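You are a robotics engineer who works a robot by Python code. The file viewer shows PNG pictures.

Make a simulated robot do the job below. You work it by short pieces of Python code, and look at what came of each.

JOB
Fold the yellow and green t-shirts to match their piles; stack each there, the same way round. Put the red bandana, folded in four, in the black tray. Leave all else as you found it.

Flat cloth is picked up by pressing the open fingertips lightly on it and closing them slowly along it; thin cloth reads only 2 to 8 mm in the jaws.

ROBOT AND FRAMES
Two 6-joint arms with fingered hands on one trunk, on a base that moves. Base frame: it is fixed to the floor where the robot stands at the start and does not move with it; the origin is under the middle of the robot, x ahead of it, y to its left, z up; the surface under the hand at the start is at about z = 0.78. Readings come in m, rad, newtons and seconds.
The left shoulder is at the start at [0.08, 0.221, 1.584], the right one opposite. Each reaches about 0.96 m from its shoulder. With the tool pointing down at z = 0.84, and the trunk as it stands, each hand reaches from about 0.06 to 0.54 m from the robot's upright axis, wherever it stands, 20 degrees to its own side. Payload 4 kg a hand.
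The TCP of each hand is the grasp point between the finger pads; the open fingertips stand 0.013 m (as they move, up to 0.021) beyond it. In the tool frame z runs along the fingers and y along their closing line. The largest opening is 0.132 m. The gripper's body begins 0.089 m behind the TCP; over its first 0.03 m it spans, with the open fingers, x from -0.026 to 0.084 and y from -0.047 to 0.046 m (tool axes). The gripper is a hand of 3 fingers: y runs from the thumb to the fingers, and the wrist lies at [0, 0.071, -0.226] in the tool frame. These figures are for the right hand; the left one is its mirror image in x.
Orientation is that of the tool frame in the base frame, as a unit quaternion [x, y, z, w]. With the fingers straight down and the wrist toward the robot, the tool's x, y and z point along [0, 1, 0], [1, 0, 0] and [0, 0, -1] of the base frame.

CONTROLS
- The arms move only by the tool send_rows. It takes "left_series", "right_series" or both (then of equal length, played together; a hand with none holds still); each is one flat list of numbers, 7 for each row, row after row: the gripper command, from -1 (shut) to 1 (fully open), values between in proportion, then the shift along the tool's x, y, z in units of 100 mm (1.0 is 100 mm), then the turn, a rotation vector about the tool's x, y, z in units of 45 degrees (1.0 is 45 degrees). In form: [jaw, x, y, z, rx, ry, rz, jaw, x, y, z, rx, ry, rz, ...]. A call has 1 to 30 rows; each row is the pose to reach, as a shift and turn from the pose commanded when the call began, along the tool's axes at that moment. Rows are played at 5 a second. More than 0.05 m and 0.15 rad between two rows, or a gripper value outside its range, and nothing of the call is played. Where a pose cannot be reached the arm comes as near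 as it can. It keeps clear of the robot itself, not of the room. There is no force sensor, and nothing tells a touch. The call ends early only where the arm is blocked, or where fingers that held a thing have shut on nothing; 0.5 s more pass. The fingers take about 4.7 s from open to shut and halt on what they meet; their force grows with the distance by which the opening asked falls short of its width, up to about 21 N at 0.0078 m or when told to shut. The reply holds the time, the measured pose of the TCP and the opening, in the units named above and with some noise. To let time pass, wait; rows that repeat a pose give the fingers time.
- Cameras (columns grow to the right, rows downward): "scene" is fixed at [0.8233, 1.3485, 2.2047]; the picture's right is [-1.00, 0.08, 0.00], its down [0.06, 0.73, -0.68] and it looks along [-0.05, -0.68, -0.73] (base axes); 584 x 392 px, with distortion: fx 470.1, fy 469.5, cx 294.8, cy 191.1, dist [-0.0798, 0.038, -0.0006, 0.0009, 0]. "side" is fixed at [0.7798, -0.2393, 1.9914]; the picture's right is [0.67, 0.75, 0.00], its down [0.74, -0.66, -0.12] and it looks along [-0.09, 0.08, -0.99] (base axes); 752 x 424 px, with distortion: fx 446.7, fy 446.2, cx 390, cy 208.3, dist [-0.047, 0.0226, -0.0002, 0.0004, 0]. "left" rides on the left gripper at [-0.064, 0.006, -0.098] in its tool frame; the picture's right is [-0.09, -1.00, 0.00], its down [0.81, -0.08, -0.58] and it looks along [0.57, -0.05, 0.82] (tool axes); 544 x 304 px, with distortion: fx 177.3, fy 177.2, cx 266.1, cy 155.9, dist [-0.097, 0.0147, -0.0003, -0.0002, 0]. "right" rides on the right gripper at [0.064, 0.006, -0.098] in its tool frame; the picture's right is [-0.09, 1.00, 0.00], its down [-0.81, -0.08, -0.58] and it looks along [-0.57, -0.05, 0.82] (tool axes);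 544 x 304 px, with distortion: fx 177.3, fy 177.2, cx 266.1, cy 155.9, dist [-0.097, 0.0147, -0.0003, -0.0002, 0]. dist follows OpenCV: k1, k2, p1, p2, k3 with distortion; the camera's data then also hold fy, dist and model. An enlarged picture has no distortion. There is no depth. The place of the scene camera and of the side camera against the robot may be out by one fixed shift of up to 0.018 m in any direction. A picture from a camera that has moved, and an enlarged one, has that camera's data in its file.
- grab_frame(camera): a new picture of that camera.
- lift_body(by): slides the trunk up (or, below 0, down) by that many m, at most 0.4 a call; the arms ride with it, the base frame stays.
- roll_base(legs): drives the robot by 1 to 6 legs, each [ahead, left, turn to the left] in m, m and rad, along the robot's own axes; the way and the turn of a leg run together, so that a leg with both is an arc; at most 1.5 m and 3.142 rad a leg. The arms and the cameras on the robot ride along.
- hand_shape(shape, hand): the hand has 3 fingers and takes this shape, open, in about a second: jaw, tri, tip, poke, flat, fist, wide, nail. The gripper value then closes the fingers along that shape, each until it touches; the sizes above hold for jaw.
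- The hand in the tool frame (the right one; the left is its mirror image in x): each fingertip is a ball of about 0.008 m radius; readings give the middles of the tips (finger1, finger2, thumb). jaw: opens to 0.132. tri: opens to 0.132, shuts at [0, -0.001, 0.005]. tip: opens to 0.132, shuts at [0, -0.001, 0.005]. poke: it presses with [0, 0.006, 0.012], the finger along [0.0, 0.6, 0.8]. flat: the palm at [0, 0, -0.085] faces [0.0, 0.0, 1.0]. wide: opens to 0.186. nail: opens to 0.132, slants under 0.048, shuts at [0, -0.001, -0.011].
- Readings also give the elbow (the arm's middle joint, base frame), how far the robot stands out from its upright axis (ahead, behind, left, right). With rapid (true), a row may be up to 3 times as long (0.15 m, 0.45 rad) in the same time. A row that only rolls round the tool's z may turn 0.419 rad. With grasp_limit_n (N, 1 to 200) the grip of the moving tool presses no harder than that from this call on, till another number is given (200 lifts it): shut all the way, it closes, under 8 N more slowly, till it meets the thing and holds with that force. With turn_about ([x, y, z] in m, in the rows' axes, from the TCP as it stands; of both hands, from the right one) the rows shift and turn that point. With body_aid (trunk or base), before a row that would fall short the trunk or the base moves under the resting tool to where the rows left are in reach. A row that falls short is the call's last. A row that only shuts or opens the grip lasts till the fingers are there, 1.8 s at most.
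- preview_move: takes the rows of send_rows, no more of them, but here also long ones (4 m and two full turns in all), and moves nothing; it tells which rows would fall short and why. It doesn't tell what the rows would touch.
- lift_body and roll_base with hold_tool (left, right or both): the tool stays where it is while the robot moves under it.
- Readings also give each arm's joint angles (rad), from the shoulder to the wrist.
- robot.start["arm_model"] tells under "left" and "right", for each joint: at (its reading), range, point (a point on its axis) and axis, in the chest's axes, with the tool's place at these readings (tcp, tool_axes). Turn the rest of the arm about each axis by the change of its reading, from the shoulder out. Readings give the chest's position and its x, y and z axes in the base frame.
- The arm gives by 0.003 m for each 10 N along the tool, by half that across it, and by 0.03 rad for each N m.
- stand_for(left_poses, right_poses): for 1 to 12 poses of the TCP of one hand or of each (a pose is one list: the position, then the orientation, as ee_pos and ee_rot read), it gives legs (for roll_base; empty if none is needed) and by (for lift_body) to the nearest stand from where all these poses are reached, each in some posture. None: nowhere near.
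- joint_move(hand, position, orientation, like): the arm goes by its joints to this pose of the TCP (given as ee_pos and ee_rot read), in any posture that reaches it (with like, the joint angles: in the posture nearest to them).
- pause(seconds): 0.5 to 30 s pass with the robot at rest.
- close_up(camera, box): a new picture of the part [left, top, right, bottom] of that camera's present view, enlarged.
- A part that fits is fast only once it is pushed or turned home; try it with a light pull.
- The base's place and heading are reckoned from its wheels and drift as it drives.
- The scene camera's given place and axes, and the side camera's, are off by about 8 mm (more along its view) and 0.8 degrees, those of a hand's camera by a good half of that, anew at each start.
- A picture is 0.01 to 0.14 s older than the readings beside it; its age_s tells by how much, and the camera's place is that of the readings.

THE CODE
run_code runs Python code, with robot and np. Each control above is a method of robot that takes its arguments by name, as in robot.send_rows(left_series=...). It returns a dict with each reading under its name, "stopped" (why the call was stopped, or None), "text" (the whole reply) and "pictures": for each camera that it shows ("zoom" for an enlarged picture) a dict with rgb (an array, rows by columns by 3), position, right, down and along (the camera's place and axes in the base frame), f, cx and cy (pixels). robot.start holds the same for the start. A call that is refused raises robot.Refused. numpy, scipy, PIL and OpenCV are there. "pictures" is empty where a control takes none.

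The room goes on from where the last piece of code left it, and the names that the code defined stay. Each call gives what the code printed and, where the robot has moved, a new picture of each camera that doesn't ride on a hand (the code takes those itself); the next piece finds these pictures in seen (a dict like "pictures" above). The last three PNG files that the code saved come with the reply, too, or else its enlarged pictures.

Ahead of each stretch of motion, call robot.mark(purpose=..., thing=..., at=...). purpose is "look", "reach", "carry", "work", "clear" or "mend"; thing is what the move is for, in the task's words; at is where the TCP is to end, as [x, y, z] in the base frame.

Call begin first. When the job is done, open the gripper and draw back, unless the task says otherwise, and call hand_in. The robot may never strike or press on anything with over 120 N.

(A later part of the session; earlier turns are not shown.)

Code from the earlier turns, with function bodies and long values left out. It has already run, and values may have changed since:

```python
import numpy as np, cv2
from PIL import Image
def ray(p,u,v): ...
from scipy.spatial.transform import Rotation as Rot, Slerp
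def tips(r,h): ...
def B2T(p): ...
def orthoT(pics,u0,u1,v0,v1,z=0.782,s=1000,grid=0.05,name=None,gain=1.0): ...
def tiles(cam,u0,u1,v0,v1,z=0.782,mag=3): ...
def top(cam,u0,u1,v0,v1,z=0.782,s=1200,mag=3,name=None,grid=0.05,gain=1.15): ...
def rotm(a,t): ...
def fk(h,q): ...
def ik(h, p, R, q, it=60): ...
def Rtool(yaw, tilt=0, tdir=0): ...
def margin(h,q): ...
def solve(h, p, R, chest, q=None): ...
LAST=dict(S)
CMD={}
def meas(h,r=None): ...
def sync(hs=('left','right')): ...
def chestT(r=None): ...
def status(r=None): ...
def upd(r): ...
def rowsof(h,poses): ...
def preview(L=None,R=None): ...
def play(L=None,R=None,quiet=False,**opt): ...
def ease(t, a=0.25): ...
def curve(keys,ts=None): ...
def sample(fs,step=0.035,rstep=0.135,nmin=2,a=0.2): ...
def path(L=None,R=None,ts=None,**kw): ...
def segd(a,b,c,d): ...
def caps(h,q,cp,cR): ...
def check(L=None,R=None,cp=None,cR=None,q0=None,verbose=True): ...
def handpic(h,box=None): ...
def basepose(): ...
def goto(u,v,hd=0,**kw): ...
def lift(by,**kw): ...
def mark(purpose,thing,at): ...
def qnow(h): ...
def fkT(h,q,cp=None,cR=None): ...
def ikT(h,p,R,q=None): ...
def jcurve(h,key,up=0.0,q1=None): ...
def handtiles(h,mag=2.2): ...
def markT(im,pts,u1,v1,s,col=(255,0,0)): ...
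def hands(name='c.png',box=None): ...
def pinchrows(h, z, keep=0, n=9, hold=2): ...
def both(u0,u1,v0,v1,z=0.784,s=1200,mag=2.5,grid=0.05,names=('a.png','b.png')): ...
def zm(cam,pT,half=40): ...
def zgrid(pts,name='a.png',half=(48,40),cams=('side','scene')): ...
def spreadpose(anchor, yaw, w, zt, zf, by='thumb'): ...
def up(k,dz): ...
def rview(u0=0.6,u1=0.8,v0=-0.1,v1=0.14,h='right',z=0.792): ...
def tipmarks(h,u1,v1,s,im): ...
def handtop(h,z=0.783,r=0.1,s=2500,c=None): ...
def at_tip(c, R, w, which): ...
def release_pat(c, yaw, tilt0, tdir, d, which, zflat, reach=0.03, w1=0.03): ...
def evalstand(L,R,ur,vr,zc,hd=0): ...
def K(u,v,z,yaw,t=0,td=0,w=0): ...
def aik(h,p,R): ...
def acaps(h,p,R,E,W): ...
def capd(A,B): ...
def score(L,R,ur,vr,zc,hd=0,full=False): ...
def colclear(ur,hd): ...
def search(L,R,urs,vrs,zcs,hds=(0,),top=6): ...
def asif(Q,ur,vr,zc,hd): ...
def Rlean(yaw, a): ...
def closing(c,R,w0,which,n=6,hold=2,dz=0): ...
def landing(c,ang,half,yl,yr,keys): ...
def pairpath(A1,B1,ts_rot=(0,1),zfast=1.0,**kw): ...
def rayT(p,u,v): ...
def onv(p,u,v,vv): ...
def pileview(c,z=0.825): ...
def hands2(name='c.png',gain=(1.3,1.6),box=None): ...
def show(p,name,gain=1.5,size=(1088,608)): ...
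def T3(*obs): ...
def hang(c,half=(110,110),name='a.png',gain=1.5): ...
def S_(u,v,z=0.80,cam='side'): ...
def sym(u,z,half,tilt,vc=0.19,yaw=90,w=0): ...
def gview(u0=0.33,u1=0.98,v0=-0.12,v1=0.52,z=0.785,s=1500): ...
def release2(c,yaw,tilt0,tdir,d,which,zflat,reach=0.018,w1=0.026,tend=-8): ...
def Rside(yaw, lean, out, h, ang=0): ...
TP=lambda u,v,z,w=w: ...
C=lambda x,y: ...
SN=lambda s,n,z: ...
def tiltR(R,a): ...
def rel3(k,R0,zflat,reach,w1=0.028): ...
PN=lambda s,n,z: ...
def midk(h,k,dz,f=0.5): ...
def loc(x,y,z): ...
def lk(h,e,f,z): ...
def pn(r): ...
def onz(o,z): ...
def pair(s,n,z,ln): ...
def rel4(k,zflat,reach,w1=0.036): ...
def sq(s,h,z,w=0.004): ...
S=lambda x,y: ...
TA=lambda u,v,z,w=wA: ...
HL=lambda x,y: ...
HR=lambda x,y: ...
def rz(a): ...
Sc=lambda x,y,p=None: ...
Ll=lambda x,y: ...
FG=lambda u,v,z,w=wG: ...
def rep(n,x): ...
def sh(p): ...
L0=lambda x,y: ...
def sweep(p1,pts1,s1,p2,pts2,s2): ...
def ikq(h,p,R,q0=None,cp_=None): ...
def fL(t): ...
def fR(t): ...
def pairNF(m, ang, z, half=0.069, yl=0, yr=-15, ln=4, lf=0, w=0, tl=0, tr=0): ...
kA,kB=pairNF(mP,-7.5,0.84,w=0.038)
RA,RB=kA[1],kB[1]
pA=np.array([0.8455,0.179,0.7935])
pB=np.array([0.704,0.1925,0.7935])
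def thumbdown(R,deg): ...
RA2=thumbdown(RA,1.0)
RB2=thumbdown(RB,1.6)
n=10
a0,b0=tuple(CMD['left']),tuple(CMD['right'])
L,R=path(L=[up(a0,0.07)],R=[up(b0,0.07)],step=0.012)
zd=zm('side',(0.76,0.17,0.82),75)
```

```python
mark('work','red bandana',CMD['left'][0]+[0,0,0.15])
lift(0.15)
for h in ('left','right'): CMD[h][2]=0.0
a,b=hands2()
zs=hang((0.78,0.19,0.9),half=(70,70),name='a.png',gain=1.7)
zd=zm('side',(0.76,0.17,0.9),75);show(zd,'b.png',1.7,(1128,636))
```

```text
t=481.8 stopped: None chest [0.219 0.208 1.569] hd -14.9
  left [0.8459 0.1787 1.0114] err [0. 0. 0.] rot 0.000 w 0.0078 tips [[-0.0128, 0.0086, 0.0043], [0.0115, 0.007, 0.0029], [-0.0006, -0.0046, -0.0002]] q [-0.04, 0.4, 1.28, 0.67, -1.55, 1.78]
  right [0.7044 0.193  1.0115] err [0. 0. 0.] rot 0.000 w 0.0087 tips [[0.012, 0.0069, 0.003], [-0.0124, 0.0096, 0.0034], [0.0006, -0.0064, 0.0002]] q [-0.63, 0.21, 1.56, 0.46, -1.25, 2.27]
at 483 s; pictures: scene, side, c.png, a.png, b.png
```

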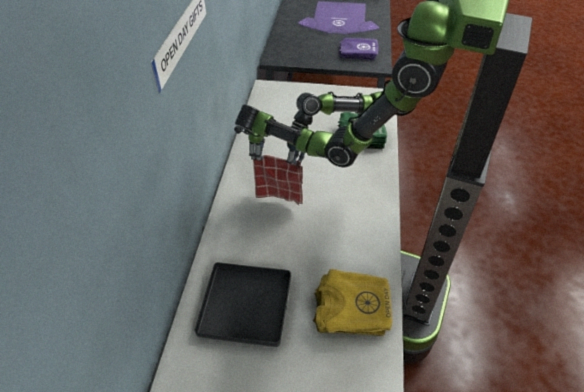

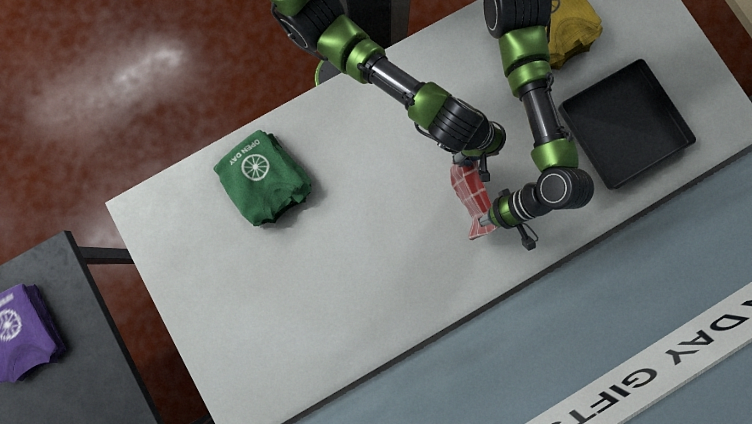

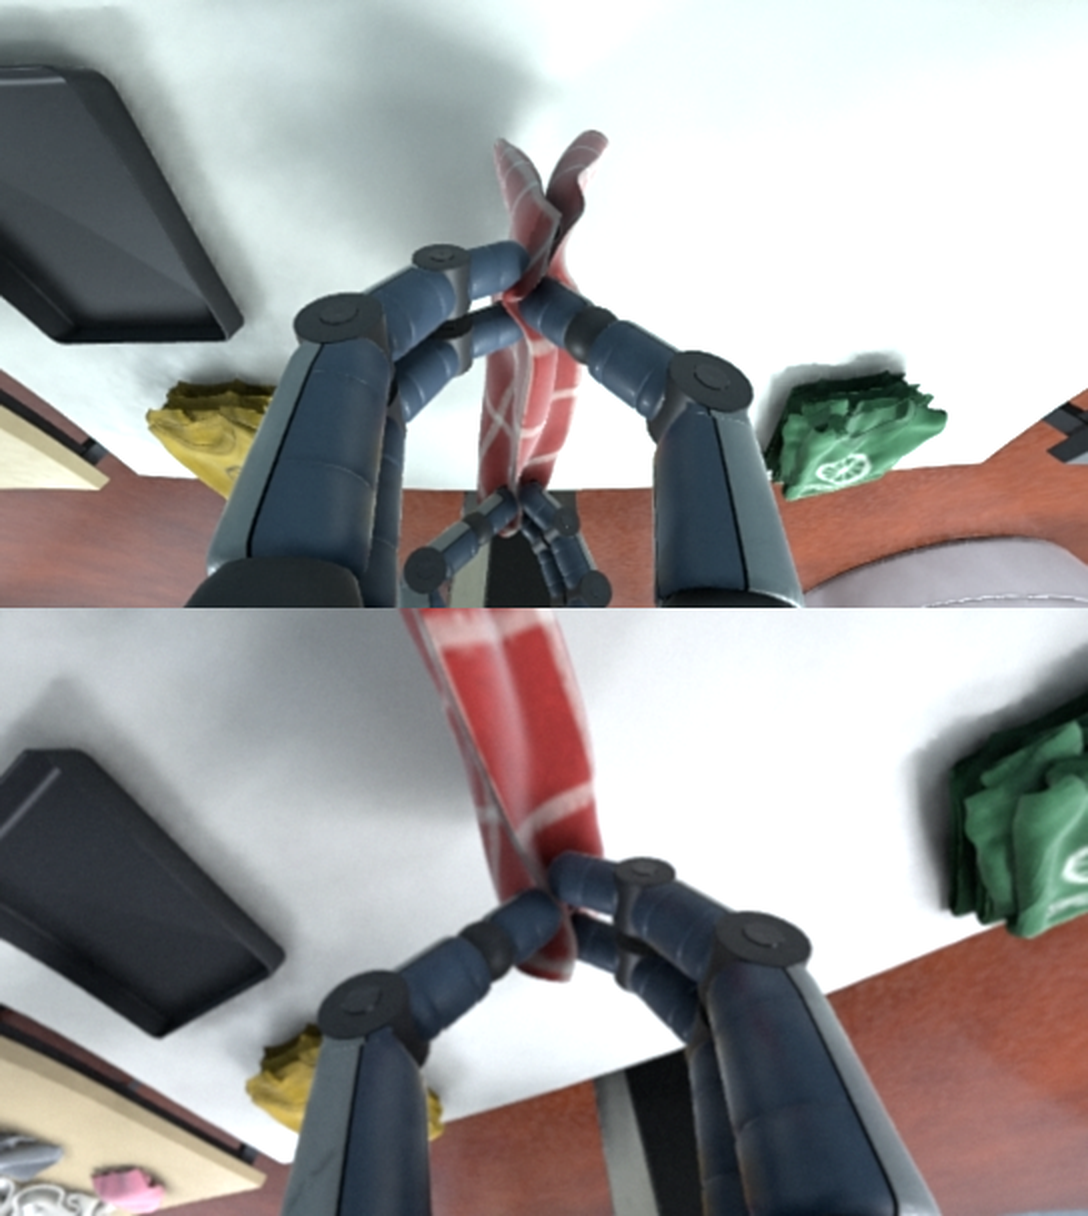

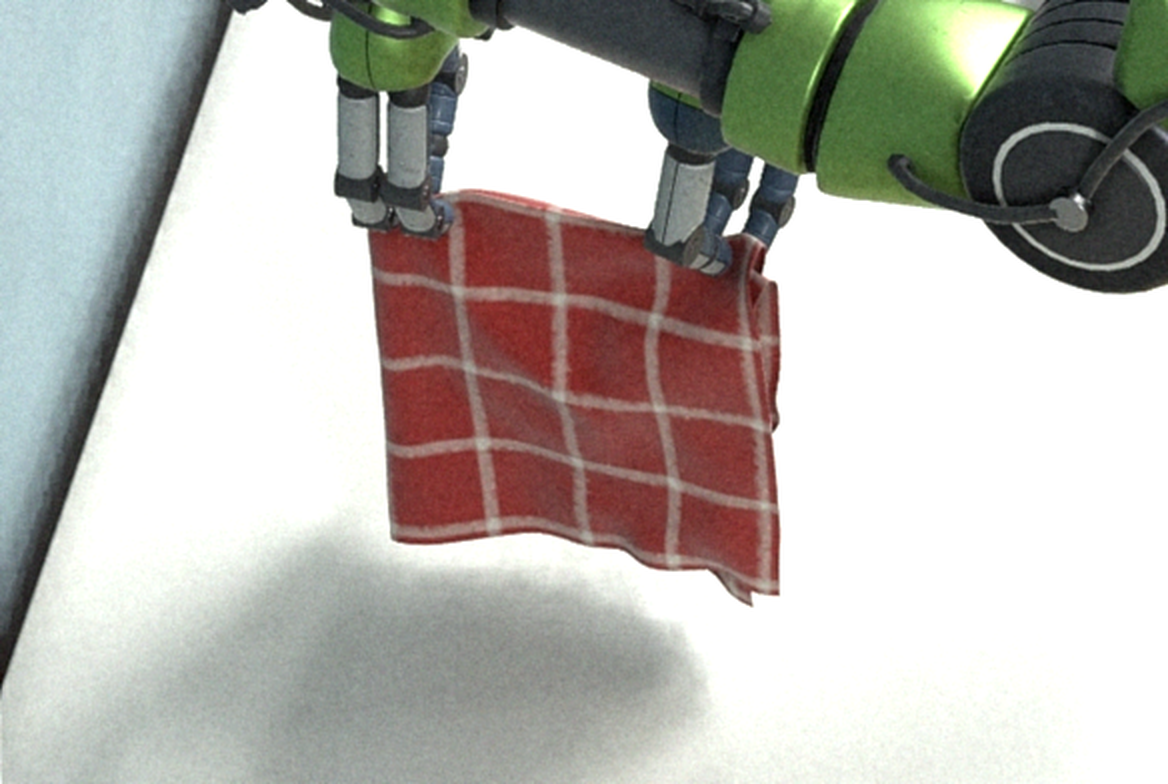

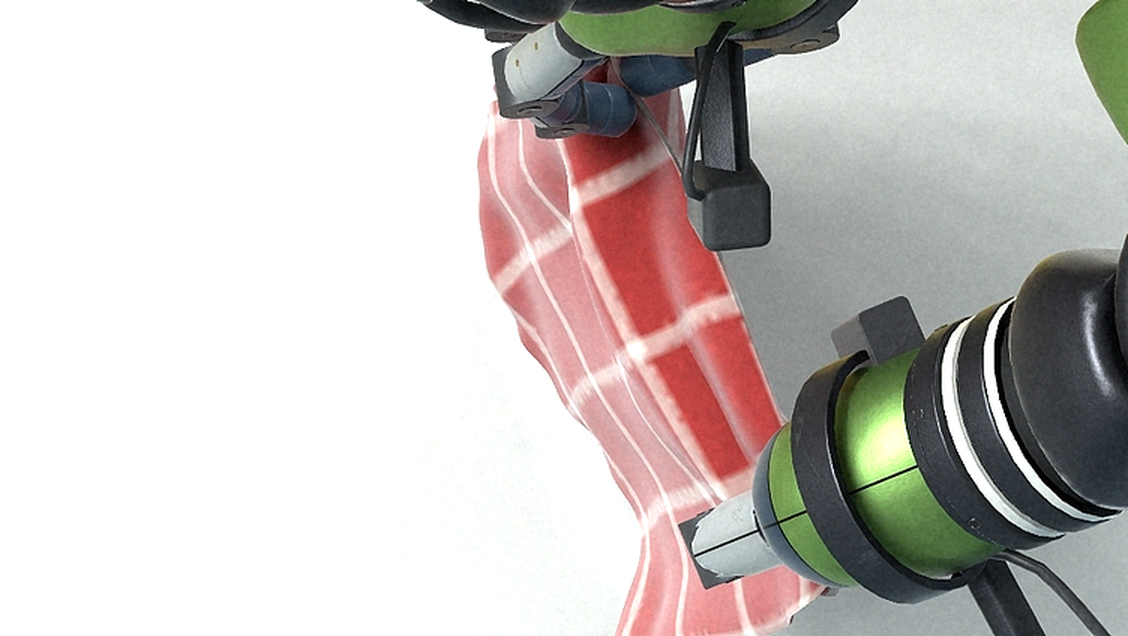

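```python
s2=zs['rgb'].shape[1]/1168;s3=zd['rgb'].shape[1]/1128
print('far corner +v',T3((a,500/2,139/2),(zs,(392+15)*s2,(541-6)*s2)))
for (x,y) in [(392,541),(779,595),(752,604)]:
    o,d=rayT(zs,(x+15)*s2,(y-6)*s2);print([(o+d*(v-o[1])/d[1]).round(3).tolist() for v in (0.17,0.19,0.21)])
a0,b0=tuple(CMD['left']),tuple(CMD['right']);m0=(a0[0]+b0[0])/2;hv=(a0[0]-b0[0])/2;ang0=np.degrees(np.arctan2(hv[1],hv[0]));print(m0,ang0,np.linalg.norm(hv))
def pairat(u,v,z,ang,lean=0,w=0):
    Z=rz(ang-ang0);m=np.array([u,v,z]);d=np.array([np.cos(np.radians(ang)),np.sin(np.radians(ang)),0]);Q=rotm(d,np.radians(lean))
    return (m+Z@hv,Q@Z@a0[1],w),(m-Z@hv,Q@Z@b0[1],w)
uc=0.813
for ang in (0,-2):
    P=[pairat(uc,v,z,ang) for v,z in ((0.535,1.0),(0.59,0.965),(0.66,0.91),(0.76,0.80))]
    r=search([p[0] for p in P],[p[1] for p in P],[0.22,0.24,0.26],[0.55,0.58,0.62,0.66],[1.42,1.45,1.48],[-8,-15,-22],top=0)
    for vr in (0.55,0.58,0.62,0.66):
        rr=[x for x in r if x[4]==vr];rr.sort(key=lambda x:-min(x[1]/15,x[2]));print(ang,[np.round(x,3).tolist()[1:] for x in rr[:3]])
```

```text
far corner +v (array([0.8671, 0.2046, 0.8038]), [0.0021, 0.0021])
[[0.878, 0.17, 0.765], [0.873, 0.19, 0.787], [0.868, 0.21, 0.809]]
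[[0.68, 0.17, 0.752], [0.678, 0.19, 0.774], [0.676, 0.21, 0.796]]
[[0.694, 0.17, 0.743], [0.692, 0.19, 0.766], [0.689, 0.21, 0.788]]
[0.77515393 0.18582427 1.01145   ] -5.760013092415428 0.07114038937200161
0 [[0.087, 0.008, 0.26, 0.55, 1.48, -8.0], [0.149, 0.003, 0.24, 0.55, 1.45, -8.0], [0.222, 0.0, 0.26, 0.55, 1.45, -8.0]]
0 [[0.205, 0.016, 0.26, 0.58, 1.48, -8.0], [0.171, 0.013, 0.22, 0.58, 1.45, -8.0], [0.238, 0.01, 0.24, 0.58, 1.45, -8.0]]
0 [[0.231, 0.015, 0.22, 0.62, 1.42, -8.0], [0.222, 0.02, 0.24, 0.62, 1.45, -8.0], [0.218, 0.02, 0.26, 0.62, 1.48, -8.0]]
0 [[0.272, 0.019, 0.22, 0.66, 1.42, -15.0], [0.26, 0.02, 0.24, 0.66, 1.45, -15.0], [0.257, 0.02, 0.22, 0.66, 1.45, -15.0]]
-2 [[0.078, 0.005, 0.26, 0.55, 1.48, -8.0], [0.002, 0.003, 0.22, 0.55, 1.45, -8.0], [0.143, -0.0, 0.24, 0.55, 1.45, -8.0]]
-2 [[0.201, 0.012, 0.26, 0.58, 1.48, -8.0], [0.167, 0.01, 0.22, 0.58, 1.45, -8.0], [0.117, 0.015, 0.24, 0.58, 1.48, -8.0]]
-2 [[0.22, 0.017, 0.24, 0.62, 1.45, -8.0], [0.216, 0.02, 0.26, 0.62, 1.48, -8.0], [0.204, 0.016, 0.26, 0.62, 1.48, -15.0]]
-2 [[0.258, 0.02, 0.24, 0.66, 1.45, -15.0], [0.256, 0.02, 0.22, 0.66, 1.45, -15.0], [0.251, 0.02, 0.26, 0.66, 1.48, -15.0]]
at 483 s; pictures: none, as the robot has not moved
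```

```python
for ur,vr,hd in ((0.25,0.615,-15),(0.25,0.66,-20),(0.235,0.66,-20),(0.235,0.70,-24),(0.25,0.58,-11)):
    Z=rz(hd+14.93);m=np.array([ur,vr,0])+Z@(m0-np.array([0.2191,0.2115,0]))
    for zc in (1.45,1.47,1.49):
        P=[pairat(m[0],m[1],1.011,ang0+hd+14.93)]+[pairat(uc,v,z,0) for v,z in ((0.66,0.925),(0.77,0.805))]
        d=score([p[0] for p in P],[p[1] for p in P],ur,vr,zc,hd,full=True)
        print((ur,vr,hd,zc),m.round(3),round(colclear(ur,hd),3),[(x[0][0],x[1][0],x[2]) for x in d])
```

```text
(0.25, 0.615, -15, 1.45) [0.806 0.589 1.011] 0.074 [(0.22, 0.26, -0.003), (0.35, 0.41, 0.008), (0.39, 0.25, 0.014)]
(0.25, 0.615, -15, 1.47) [0.806 0.589 1.011] 0.074 [(0.26, 0.27, 0.0), (0.39, 0.43, 0.013), (0.34, 0.19, 0.02)]
(0.25, 0.615, -15, 1.49) [0.806 0.589 1.011] 0.074 [(0.3, 0.29, 0.005), (0.44, 0.46, 0.018), (0.29, 0.08, 0.02)]
(0.25, 0.66, -20, 1.45) [0.802 0.585 1.011] 0.061 [(0.22, 0.26, -0.003), (0.38, 0.41, 0.015), (0.43, 0.28, 0.019)]
(0.25, 0.66, -20, 1.47) [0.802 0.585 1.011] 0.061 [(0.26, 0.27, 0.0), (0.42, 0.43, 0.02), (0.39, 0.22, 0.02)]
(0.25, 0.66, -20, 1.49) [0.802 0.585 1.011] 0.061 [(0.3, 0.29, 0.005), (0.47, 0.46, 0.02), (0.34, 0.14, 0.02)]
(0.235, 0.66, -20, 1.45) [0.787 0.585 1.011] 0.076 [(0.22, 0.26, -0.003), (0.39, 0.44, 0.016), (0.39, 0.23, 0.02)]
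(0.235, 0.66, -20, 1.47) [0.787 0.585 1.011] 0.076 [(0.26, 0.27, 0.0), (0.44, 0.46, 0.02), (0.35, 0.16, 0.02)]
(0.235, 0.66, -20, 1.49) [0.787 0.585 1.011] 0.076 [(0.3, 0.29, 0.005), (0.48, 0.49, 0.02), (0.29, 0.02, 0.02)]
(0.235, 0.7, -24, 1.45) [0.78  0.587 1.011] 0.066 [(0.22, 0.26, -0.003), (0.42, 0.44, 0.02), (0.42, 0.25, 0.02)]
(0.235, 0.7, -24, 1.47) [0.78  0.587 1.011] 0.066 [(0.26, 0.27, 0.0), (0.47, 0.47, 0.02), (0.38, 0.19, 0.02)]
(0.235, 0.7, -24, 1.49) [0.78  0.587 1.011] 0.066 [(0.3, 0.29, 0.005), (0.5, 0.5, 0.02), (0.33, 0.08, 0.02)]
(0.25, 0.58, -11, 1.45) [0.807 0.592 1.011] 0.084 [(0.22, 0.26, -0.003), (0.33, 0.41, 0.003), (0.34, 0.22, 0.011)]
(0.25, 0.58, -11, 1.47) [0.807 0.592 1.011] 0.084 [(0.26, 0.27, 0.0), (0.37, 0.43, 0.008), (0.29, 0.14, 0.018)]
(0.25, 0.58, -11, 1.49) [0.807 0.592 1.011] 0.084 [(0.3, 0.29, 0.005), (0.42, 0.46, 0.013), (0.23, -0.0, 0.02)]
at 483 s; pictures: none, as the robot has not moved
```

```python
mark('carry','red bandana',(0.877,0.582,1.011))
goto(0.25,0.612,-15)
for h in ('left','right'): CMD[h][2]=0.0
Image.fromarray(np.asarray(orthoT(handtiles('left',2.6),0.62,1.0,0.46,0.90,z=0.816,s=2200,grid=0.02,gain=1.6))).save('a.png')
zs=hang((0.82,0.64,0.87),half=(90,90),name='b.png',gain=1.7)
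Image.fromarray(np.asarray(orthoT(handtiles('right',2.6),0.62,1.0,0.46,0.90,z=0.816,s=2200,grid=0.02,gain=1.8))).save('c.png')
```

```text
base [ 0.241   0.5959 -0.2636]
t=486.2 stopped: None chest [0.25  0.595 1.569] hd -15.1
  left [0.8755 0.5644 1.0115] err [0. 0. 0.] rot 0.000 w 0.0078 tips [[-0.0128, 0.0086, 0.0043], [0.0115, 0.007, 0.0029], [-0.0006, -0.0046, -0.0002]] q [-0.04, 0.4, 1.28, 0.67, -1.55, 1.78]
  right [0.7344 0.5787 1.0121] err [0. 0. 0.] rot 0.000 w 0.0087 tips [[0.012, 0.0069, 0.003], [-0.0131, 0.0079, 0.0039], [0.0006, -0.0064, 0.0002]] q [-0.63, 0.21, 1.56, 0.46, -1.25, 2.27]
at 488 s; pictures: scene, side, a.png, b.png, c.png
```

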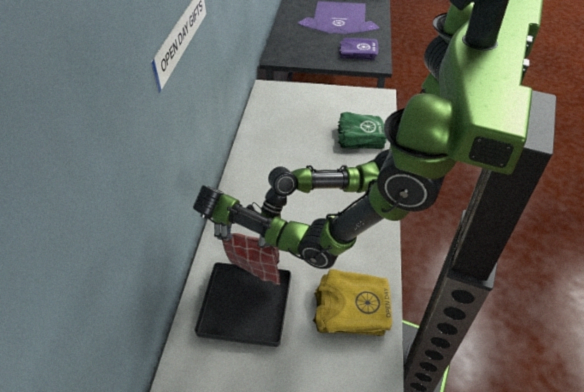

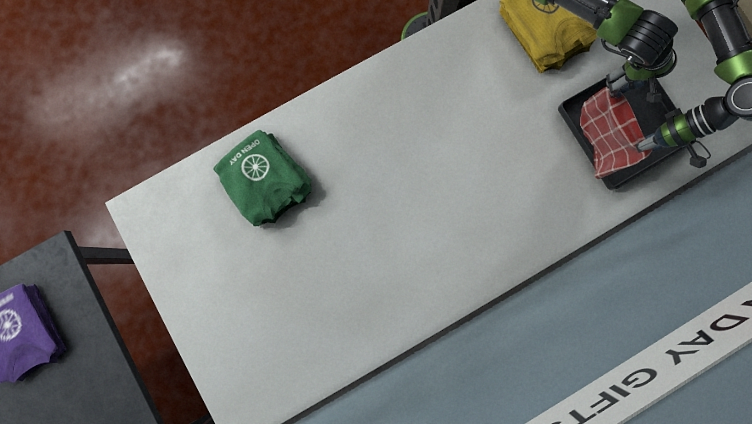

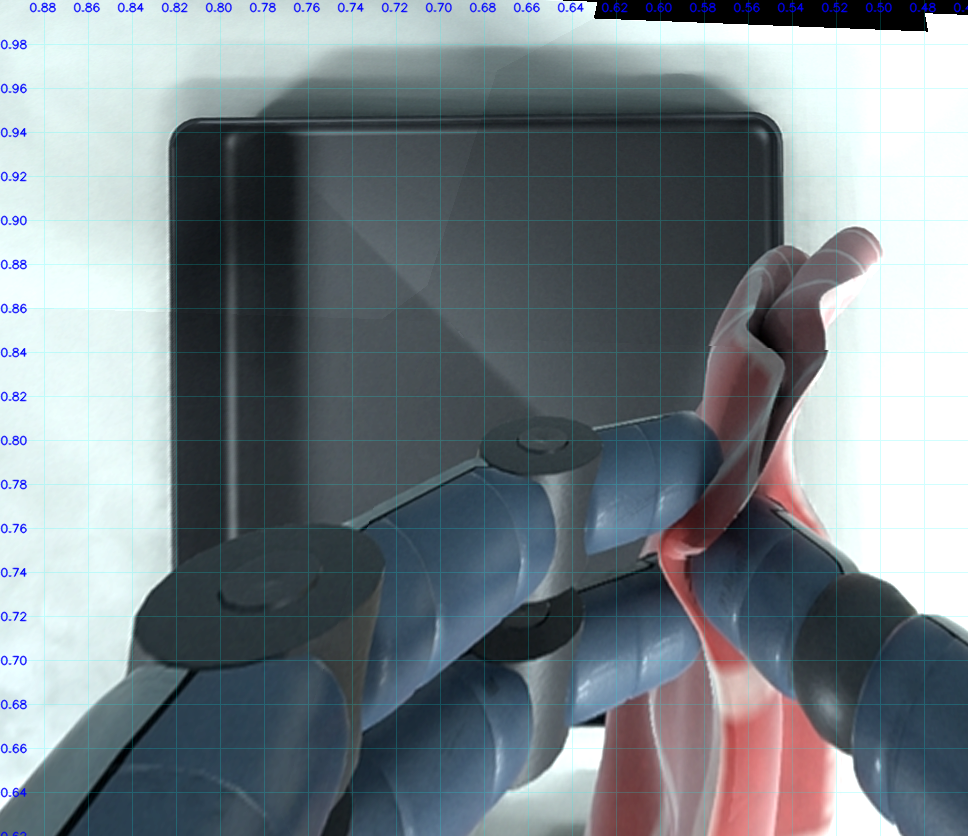

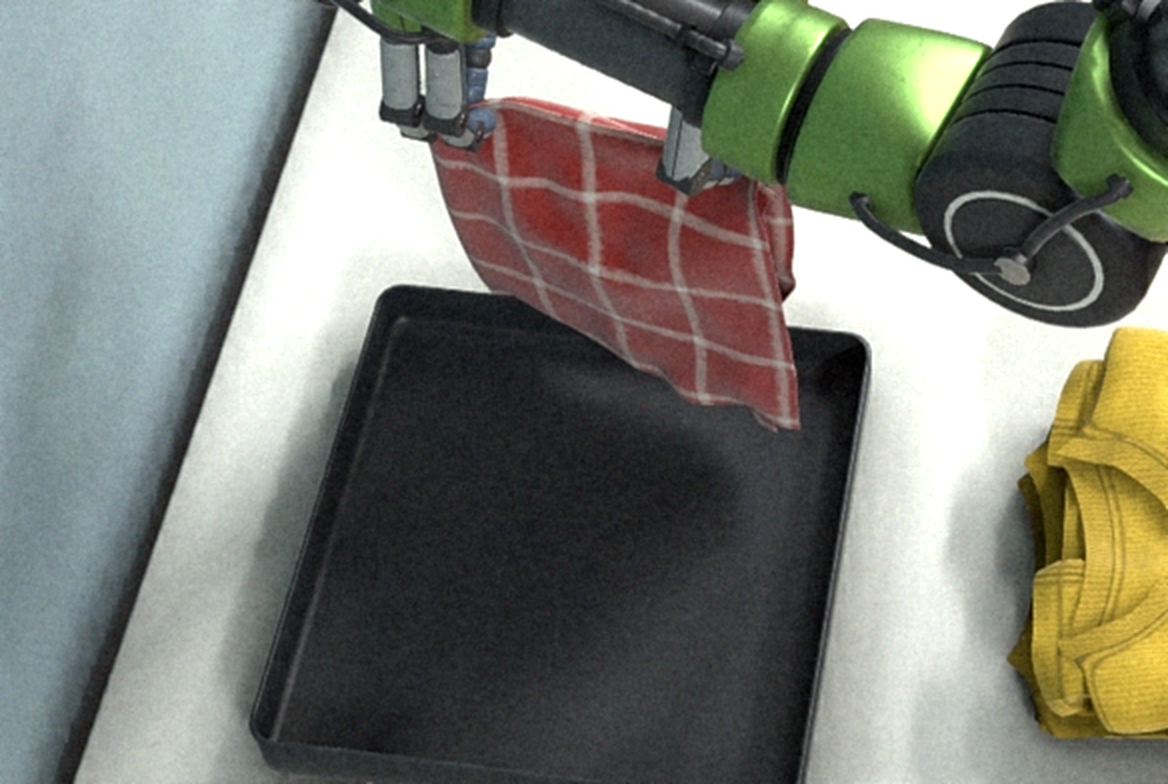

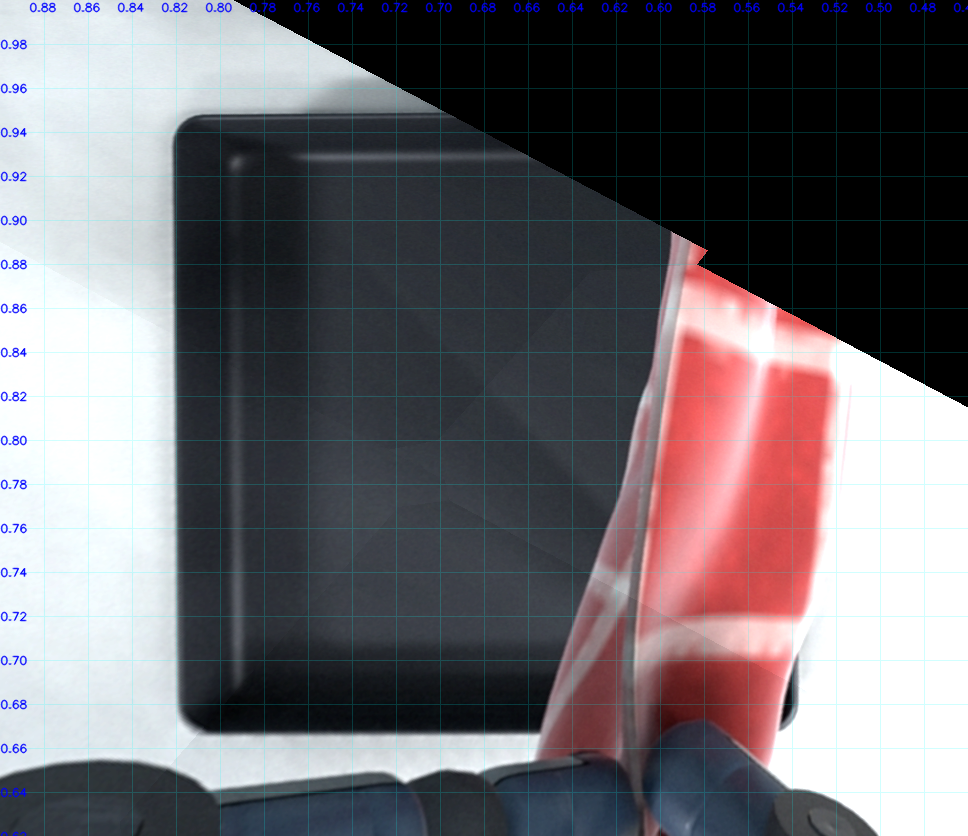

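```python
a0,b0=tuple(CMD['left']),tuple(CMD['right']);m0=(a0[0]+b0[0])/2;hv=(a0[0]-b0[0])/2;ang0=np.degrees(np.arctan2(hv[1],hv[0]));print(m0,ang0)
P=[pairat(0.807,0.579,0.999,1.5),pairat(0.808,0.615,0.972,1),pairat(0.808,0.668,0.92,0)]
L,R=path(L=[p[0] for p in P],R=[p[1] for p in P],ts=[0,0.025,0.07,0.145],step=0.014)
check(L,R);pv=preview(L,R);print(pv)
if 'every row' in str(pv):
    mark('carry','red bandana',L[-1][0])
    play(L,R)
    zs=hang((0.82,0.64,0.83),half=(80,80),name='b.png',gain=1.7)
    top('side',0.64,0.99,0.48,0.86,z=0.788,s=2500,mag=4,name='a.png',gain=1.8)
    a,b=hands2()
```

```text
[0.80495835 0.57154999 1.0118    ] -5.821636518199398
n 16 {'left': 'err 0.0002 marg 0.47@(0, 4) dq 0.03', 'right': 'err 0.0001 marg 0.72@(3, 4) dq 0.06'} arms 0.016 zmin 1.000 umax 0.968
every row is in reach
left fingertips at the last pose, as now bent (base frame): [[1.013, 0.477, 0.916], [0.989, 0.482, 0.917], [0.998, 0.467, 0.92]]
right fingertips at the last pose, as now bent (base frame): [[0.868, 0.49, 0.918], [0.846, 0.5, 0.916], [0.863, 0.507, 0.92]]
t=492.8 stopped: None chest [0.25  0.599 1.569] hd -15.1
  left [0.8789 0.6689 0.9193] err [ 0.   0.9 -0.4] rot 0.007 w 0.0078 tips [[-0.0128, 0.0086, 0.0043], [0.0115, 0.007, 0.0029], [-0.0006, -0.0046, -0.0002]] q [0.16, 0.36, 1.08, 0.69, -1.41, 1.55]
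  right [0.7373 0.6704 0.9202] err [ 0.2  2.4 -0.1] rot 0.003 w 0.0087 tips [[0.012, 0.0069, 0.003], [-0.0119, 0.0091, 0.0033], [0.0006, -0.0064, 0.0002]] q [-0.78, 0.36, 1.08, 0.52, -0.94, 2.14]
at 493 s; pictures: scene, side, b.png, a.png, c.png
```

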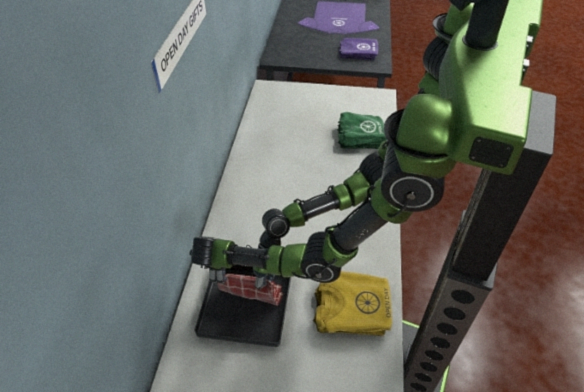

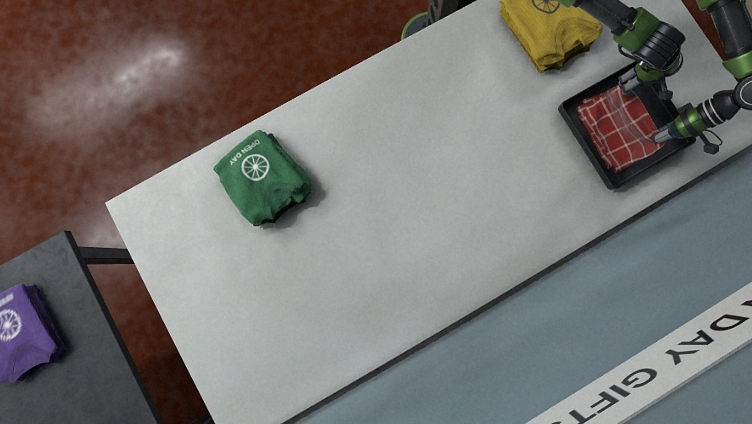

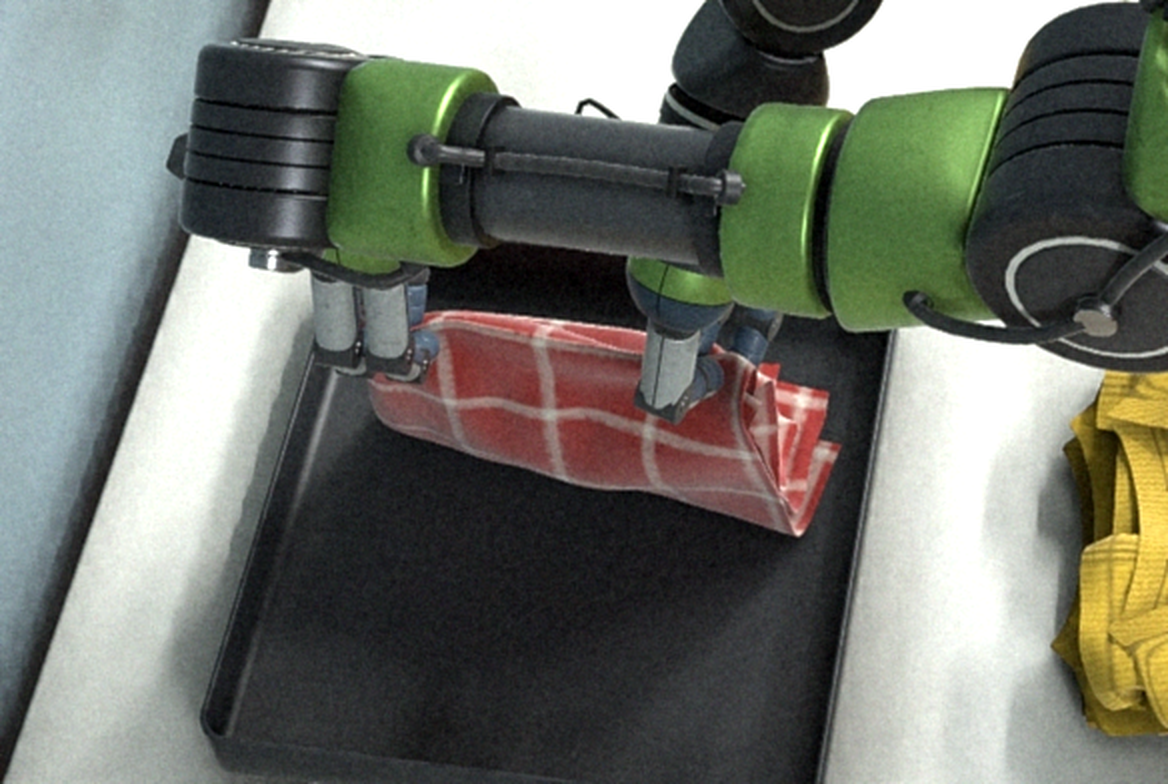

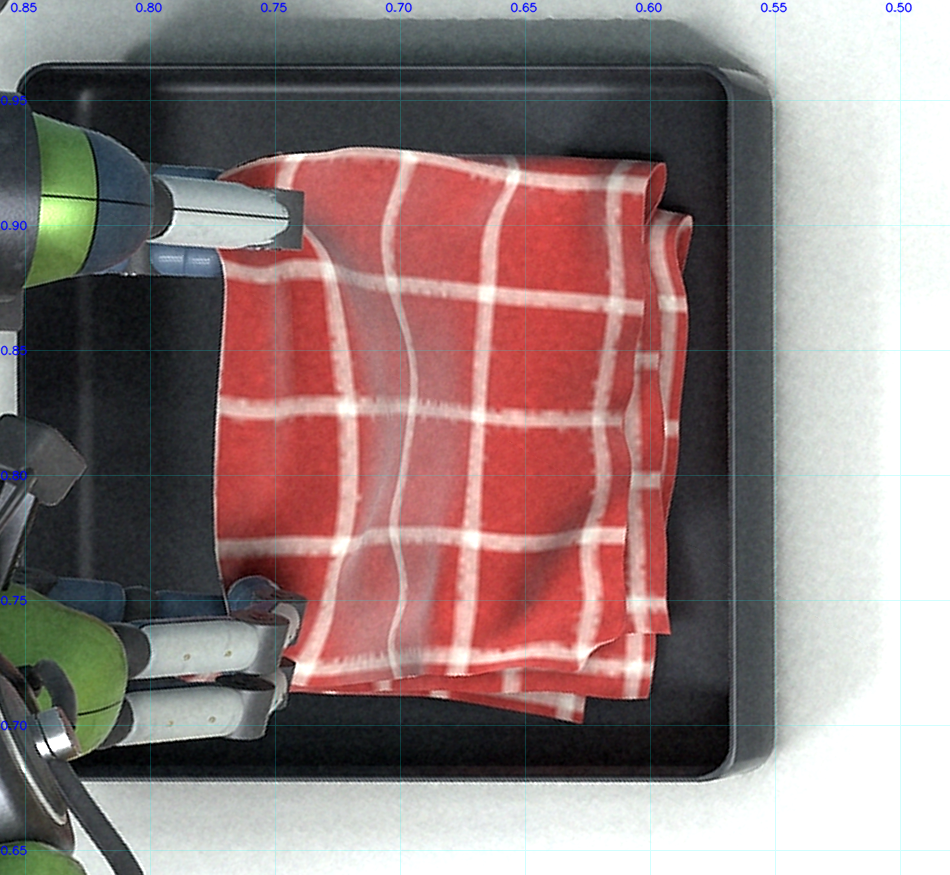

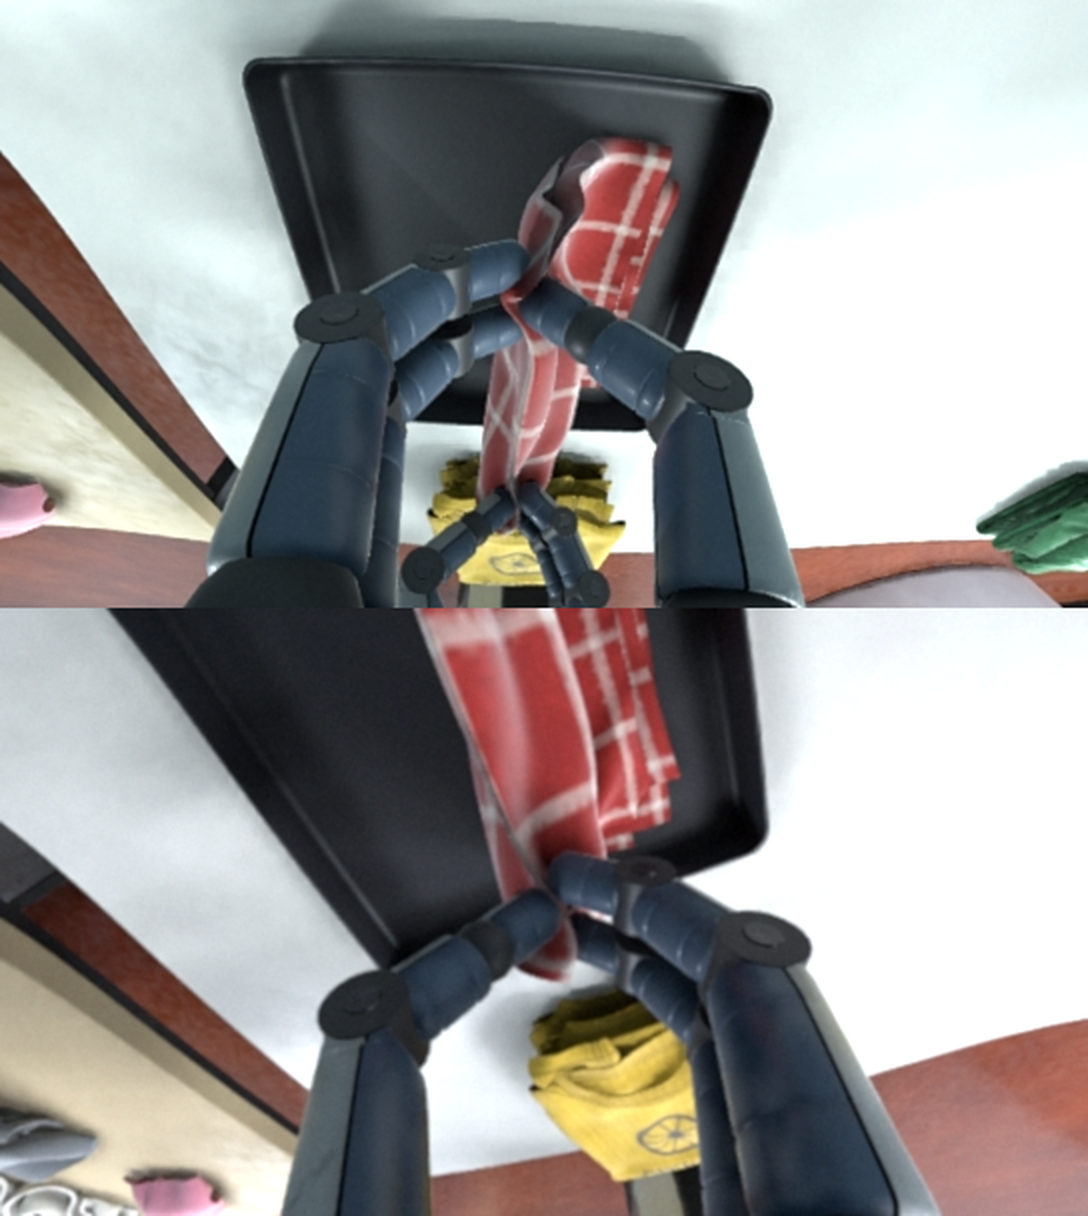

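```python
def toolpt(pic,h,x,y,xt):
    o=pic['position'];d=ray(pic,x,y);p=np.array(LAST[h+'_ee_pos']);Rm=Rot.from_quat(LAST[h+'_ee_rot']).as_matrix()
    o=Rm.T@(o-p);d=Rm.T@d;return (o+d*(xt-o[0])/d[0]).round(4)
print('fDIP',toolpt(a,'left',440/2,257/2,-0.022),'fPIP',toolpt(a,'left',338/2,317/2,-0.0235),'tPIP',toolpt(a,'left',711/2,376/2,-0.0115))
mark('carry','red bandana',CMD['left'][0])
keep={h:list(CMD[h]) for h in CMD}
lift(-0.105,hold_tool='both')
for h in ('left','right'): print(h,(CMD[h][0]-keep[h][0]).round(4));CMD[h][2]=0.0
```

```text
fDIP [-0.022   0.0239 -0.0162] fPIP [-0.0235  0.0368 -0.0466] tPIP [-0.0115 -0.0423 -0.043 ]
t=495.2 stopped: None chest [0.249 0.599 1.465] hd -15.1
  left [0.8791 0.6691 0.92  ] err [0. 0. 0.] rot 0.000 w 0.0078 tips [[-0.0128, 0.0086, 0.0043], [0.0115, 0.007, 0.0029], [-0.0006, -0.0046, -0.0002]] q [0.16, 0.33, 1.42, 0.69, -1.67, 1.75]
  right [0.737  0.6699 0.9212] err [0. 0. 0.] rot 0.000 w 0.0087 tips [[0.012, 0.0069, 0.003], [-0.0119, 0.0091, 0.0033], [0.0006, -0.0064, 0.0002]] q [-0.78, 0.33, 1.43, 0.44, -1.23, 2.31]
left [0.0002 0.0011 0.0003]
right [-0.0001  0.0019  0.0009]
at 495 s; pictures: scene, side
```

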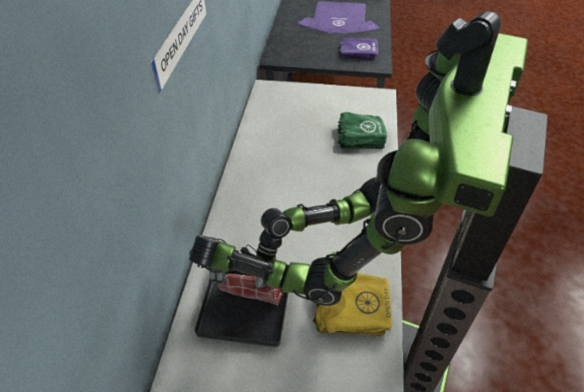

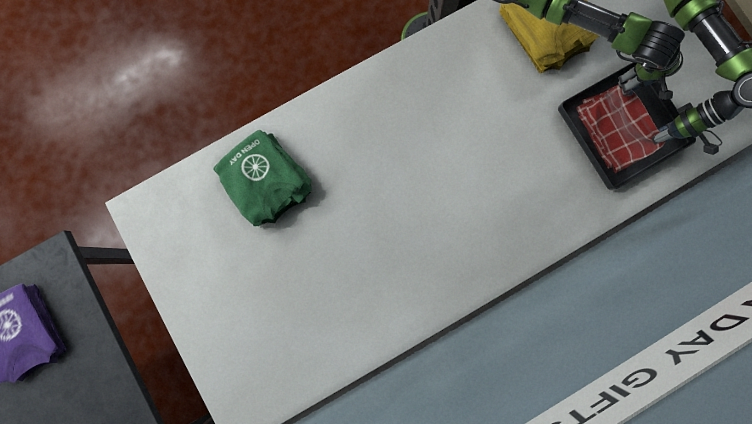

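```python
P=[pairat(0.808,0.72,0.873,0),pairat(0.808,0.757,0.836,0),pairat(0.808,0.778,0.814,0)]
L,R=path(L=[p[0] for p in P],R=[p[1] for p in P],step=0.014)
check(L,R);pv=preview(L,R);print(pv)
if 'every row' in str(pv):
    mark('carry','red bandana',L[-1][0])
    play(L,R)
    zs=hang((0.82,0.7,0.8),half=(80,80),name='b.png',gain=1.7)
    top('side',0.64,0.99,0.52,0.90,z=0.792,s=2500,mag=4,name='a.png',gain=1.8)
    a,b=hands2(gain=(1.6,1.9))
```

```text
n 14 {'left': 'err 0.0002 marg 0.35@(0, 4) dq 0.04', 'right': 'err 0.0001 marg 0.62@(13, 2) dq 0.09'} arms 0.001 zmin 0.894 umax 0.968
every row is in reach
left fingertips at the last pose, as now bent (base frame): [[1.035, 0.584, 0.81], [1.012, 0.589, 0.811], [1.021, 0.574, 0.814]]
right fingertips at the last pose, as now bent (base frame): [[0.89, 0.595, 0.811], [0.868, 0.605, 0.81], [0.886, 0.613, 0.813]]
t=498.5 stopped: None chest [0.249 0.6   1.465] hd -15.1
  left [0.8788 0.7788 0.8133] err [-0.1  0.8 -0.4] rot 0.006 w 0.0078 tips [[-0.0128, 0.0086, 0.0043], [0.0115, 0.007, 0.0029], [-0.0006, -0.0046, -0.0002]] q [0.37, 0.36, 1.08, 0.67, -1.55, 1.38]
  right [0.7376 0.7771 0.8129] err [ 0.5 -0.9 -1.4] rot 0.003 w 0.0087 tips [[0.012, 0.0069, 0.003], [-0.0119, 0.0091, 0.0033], [0.0006, -0.0064, 0.0002]] q [-0.94, 0.61, 0.66, 0.51, -0.71, 2.22]
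at 498 s; pictures: scene, side, b.png, a.png, c.png
```

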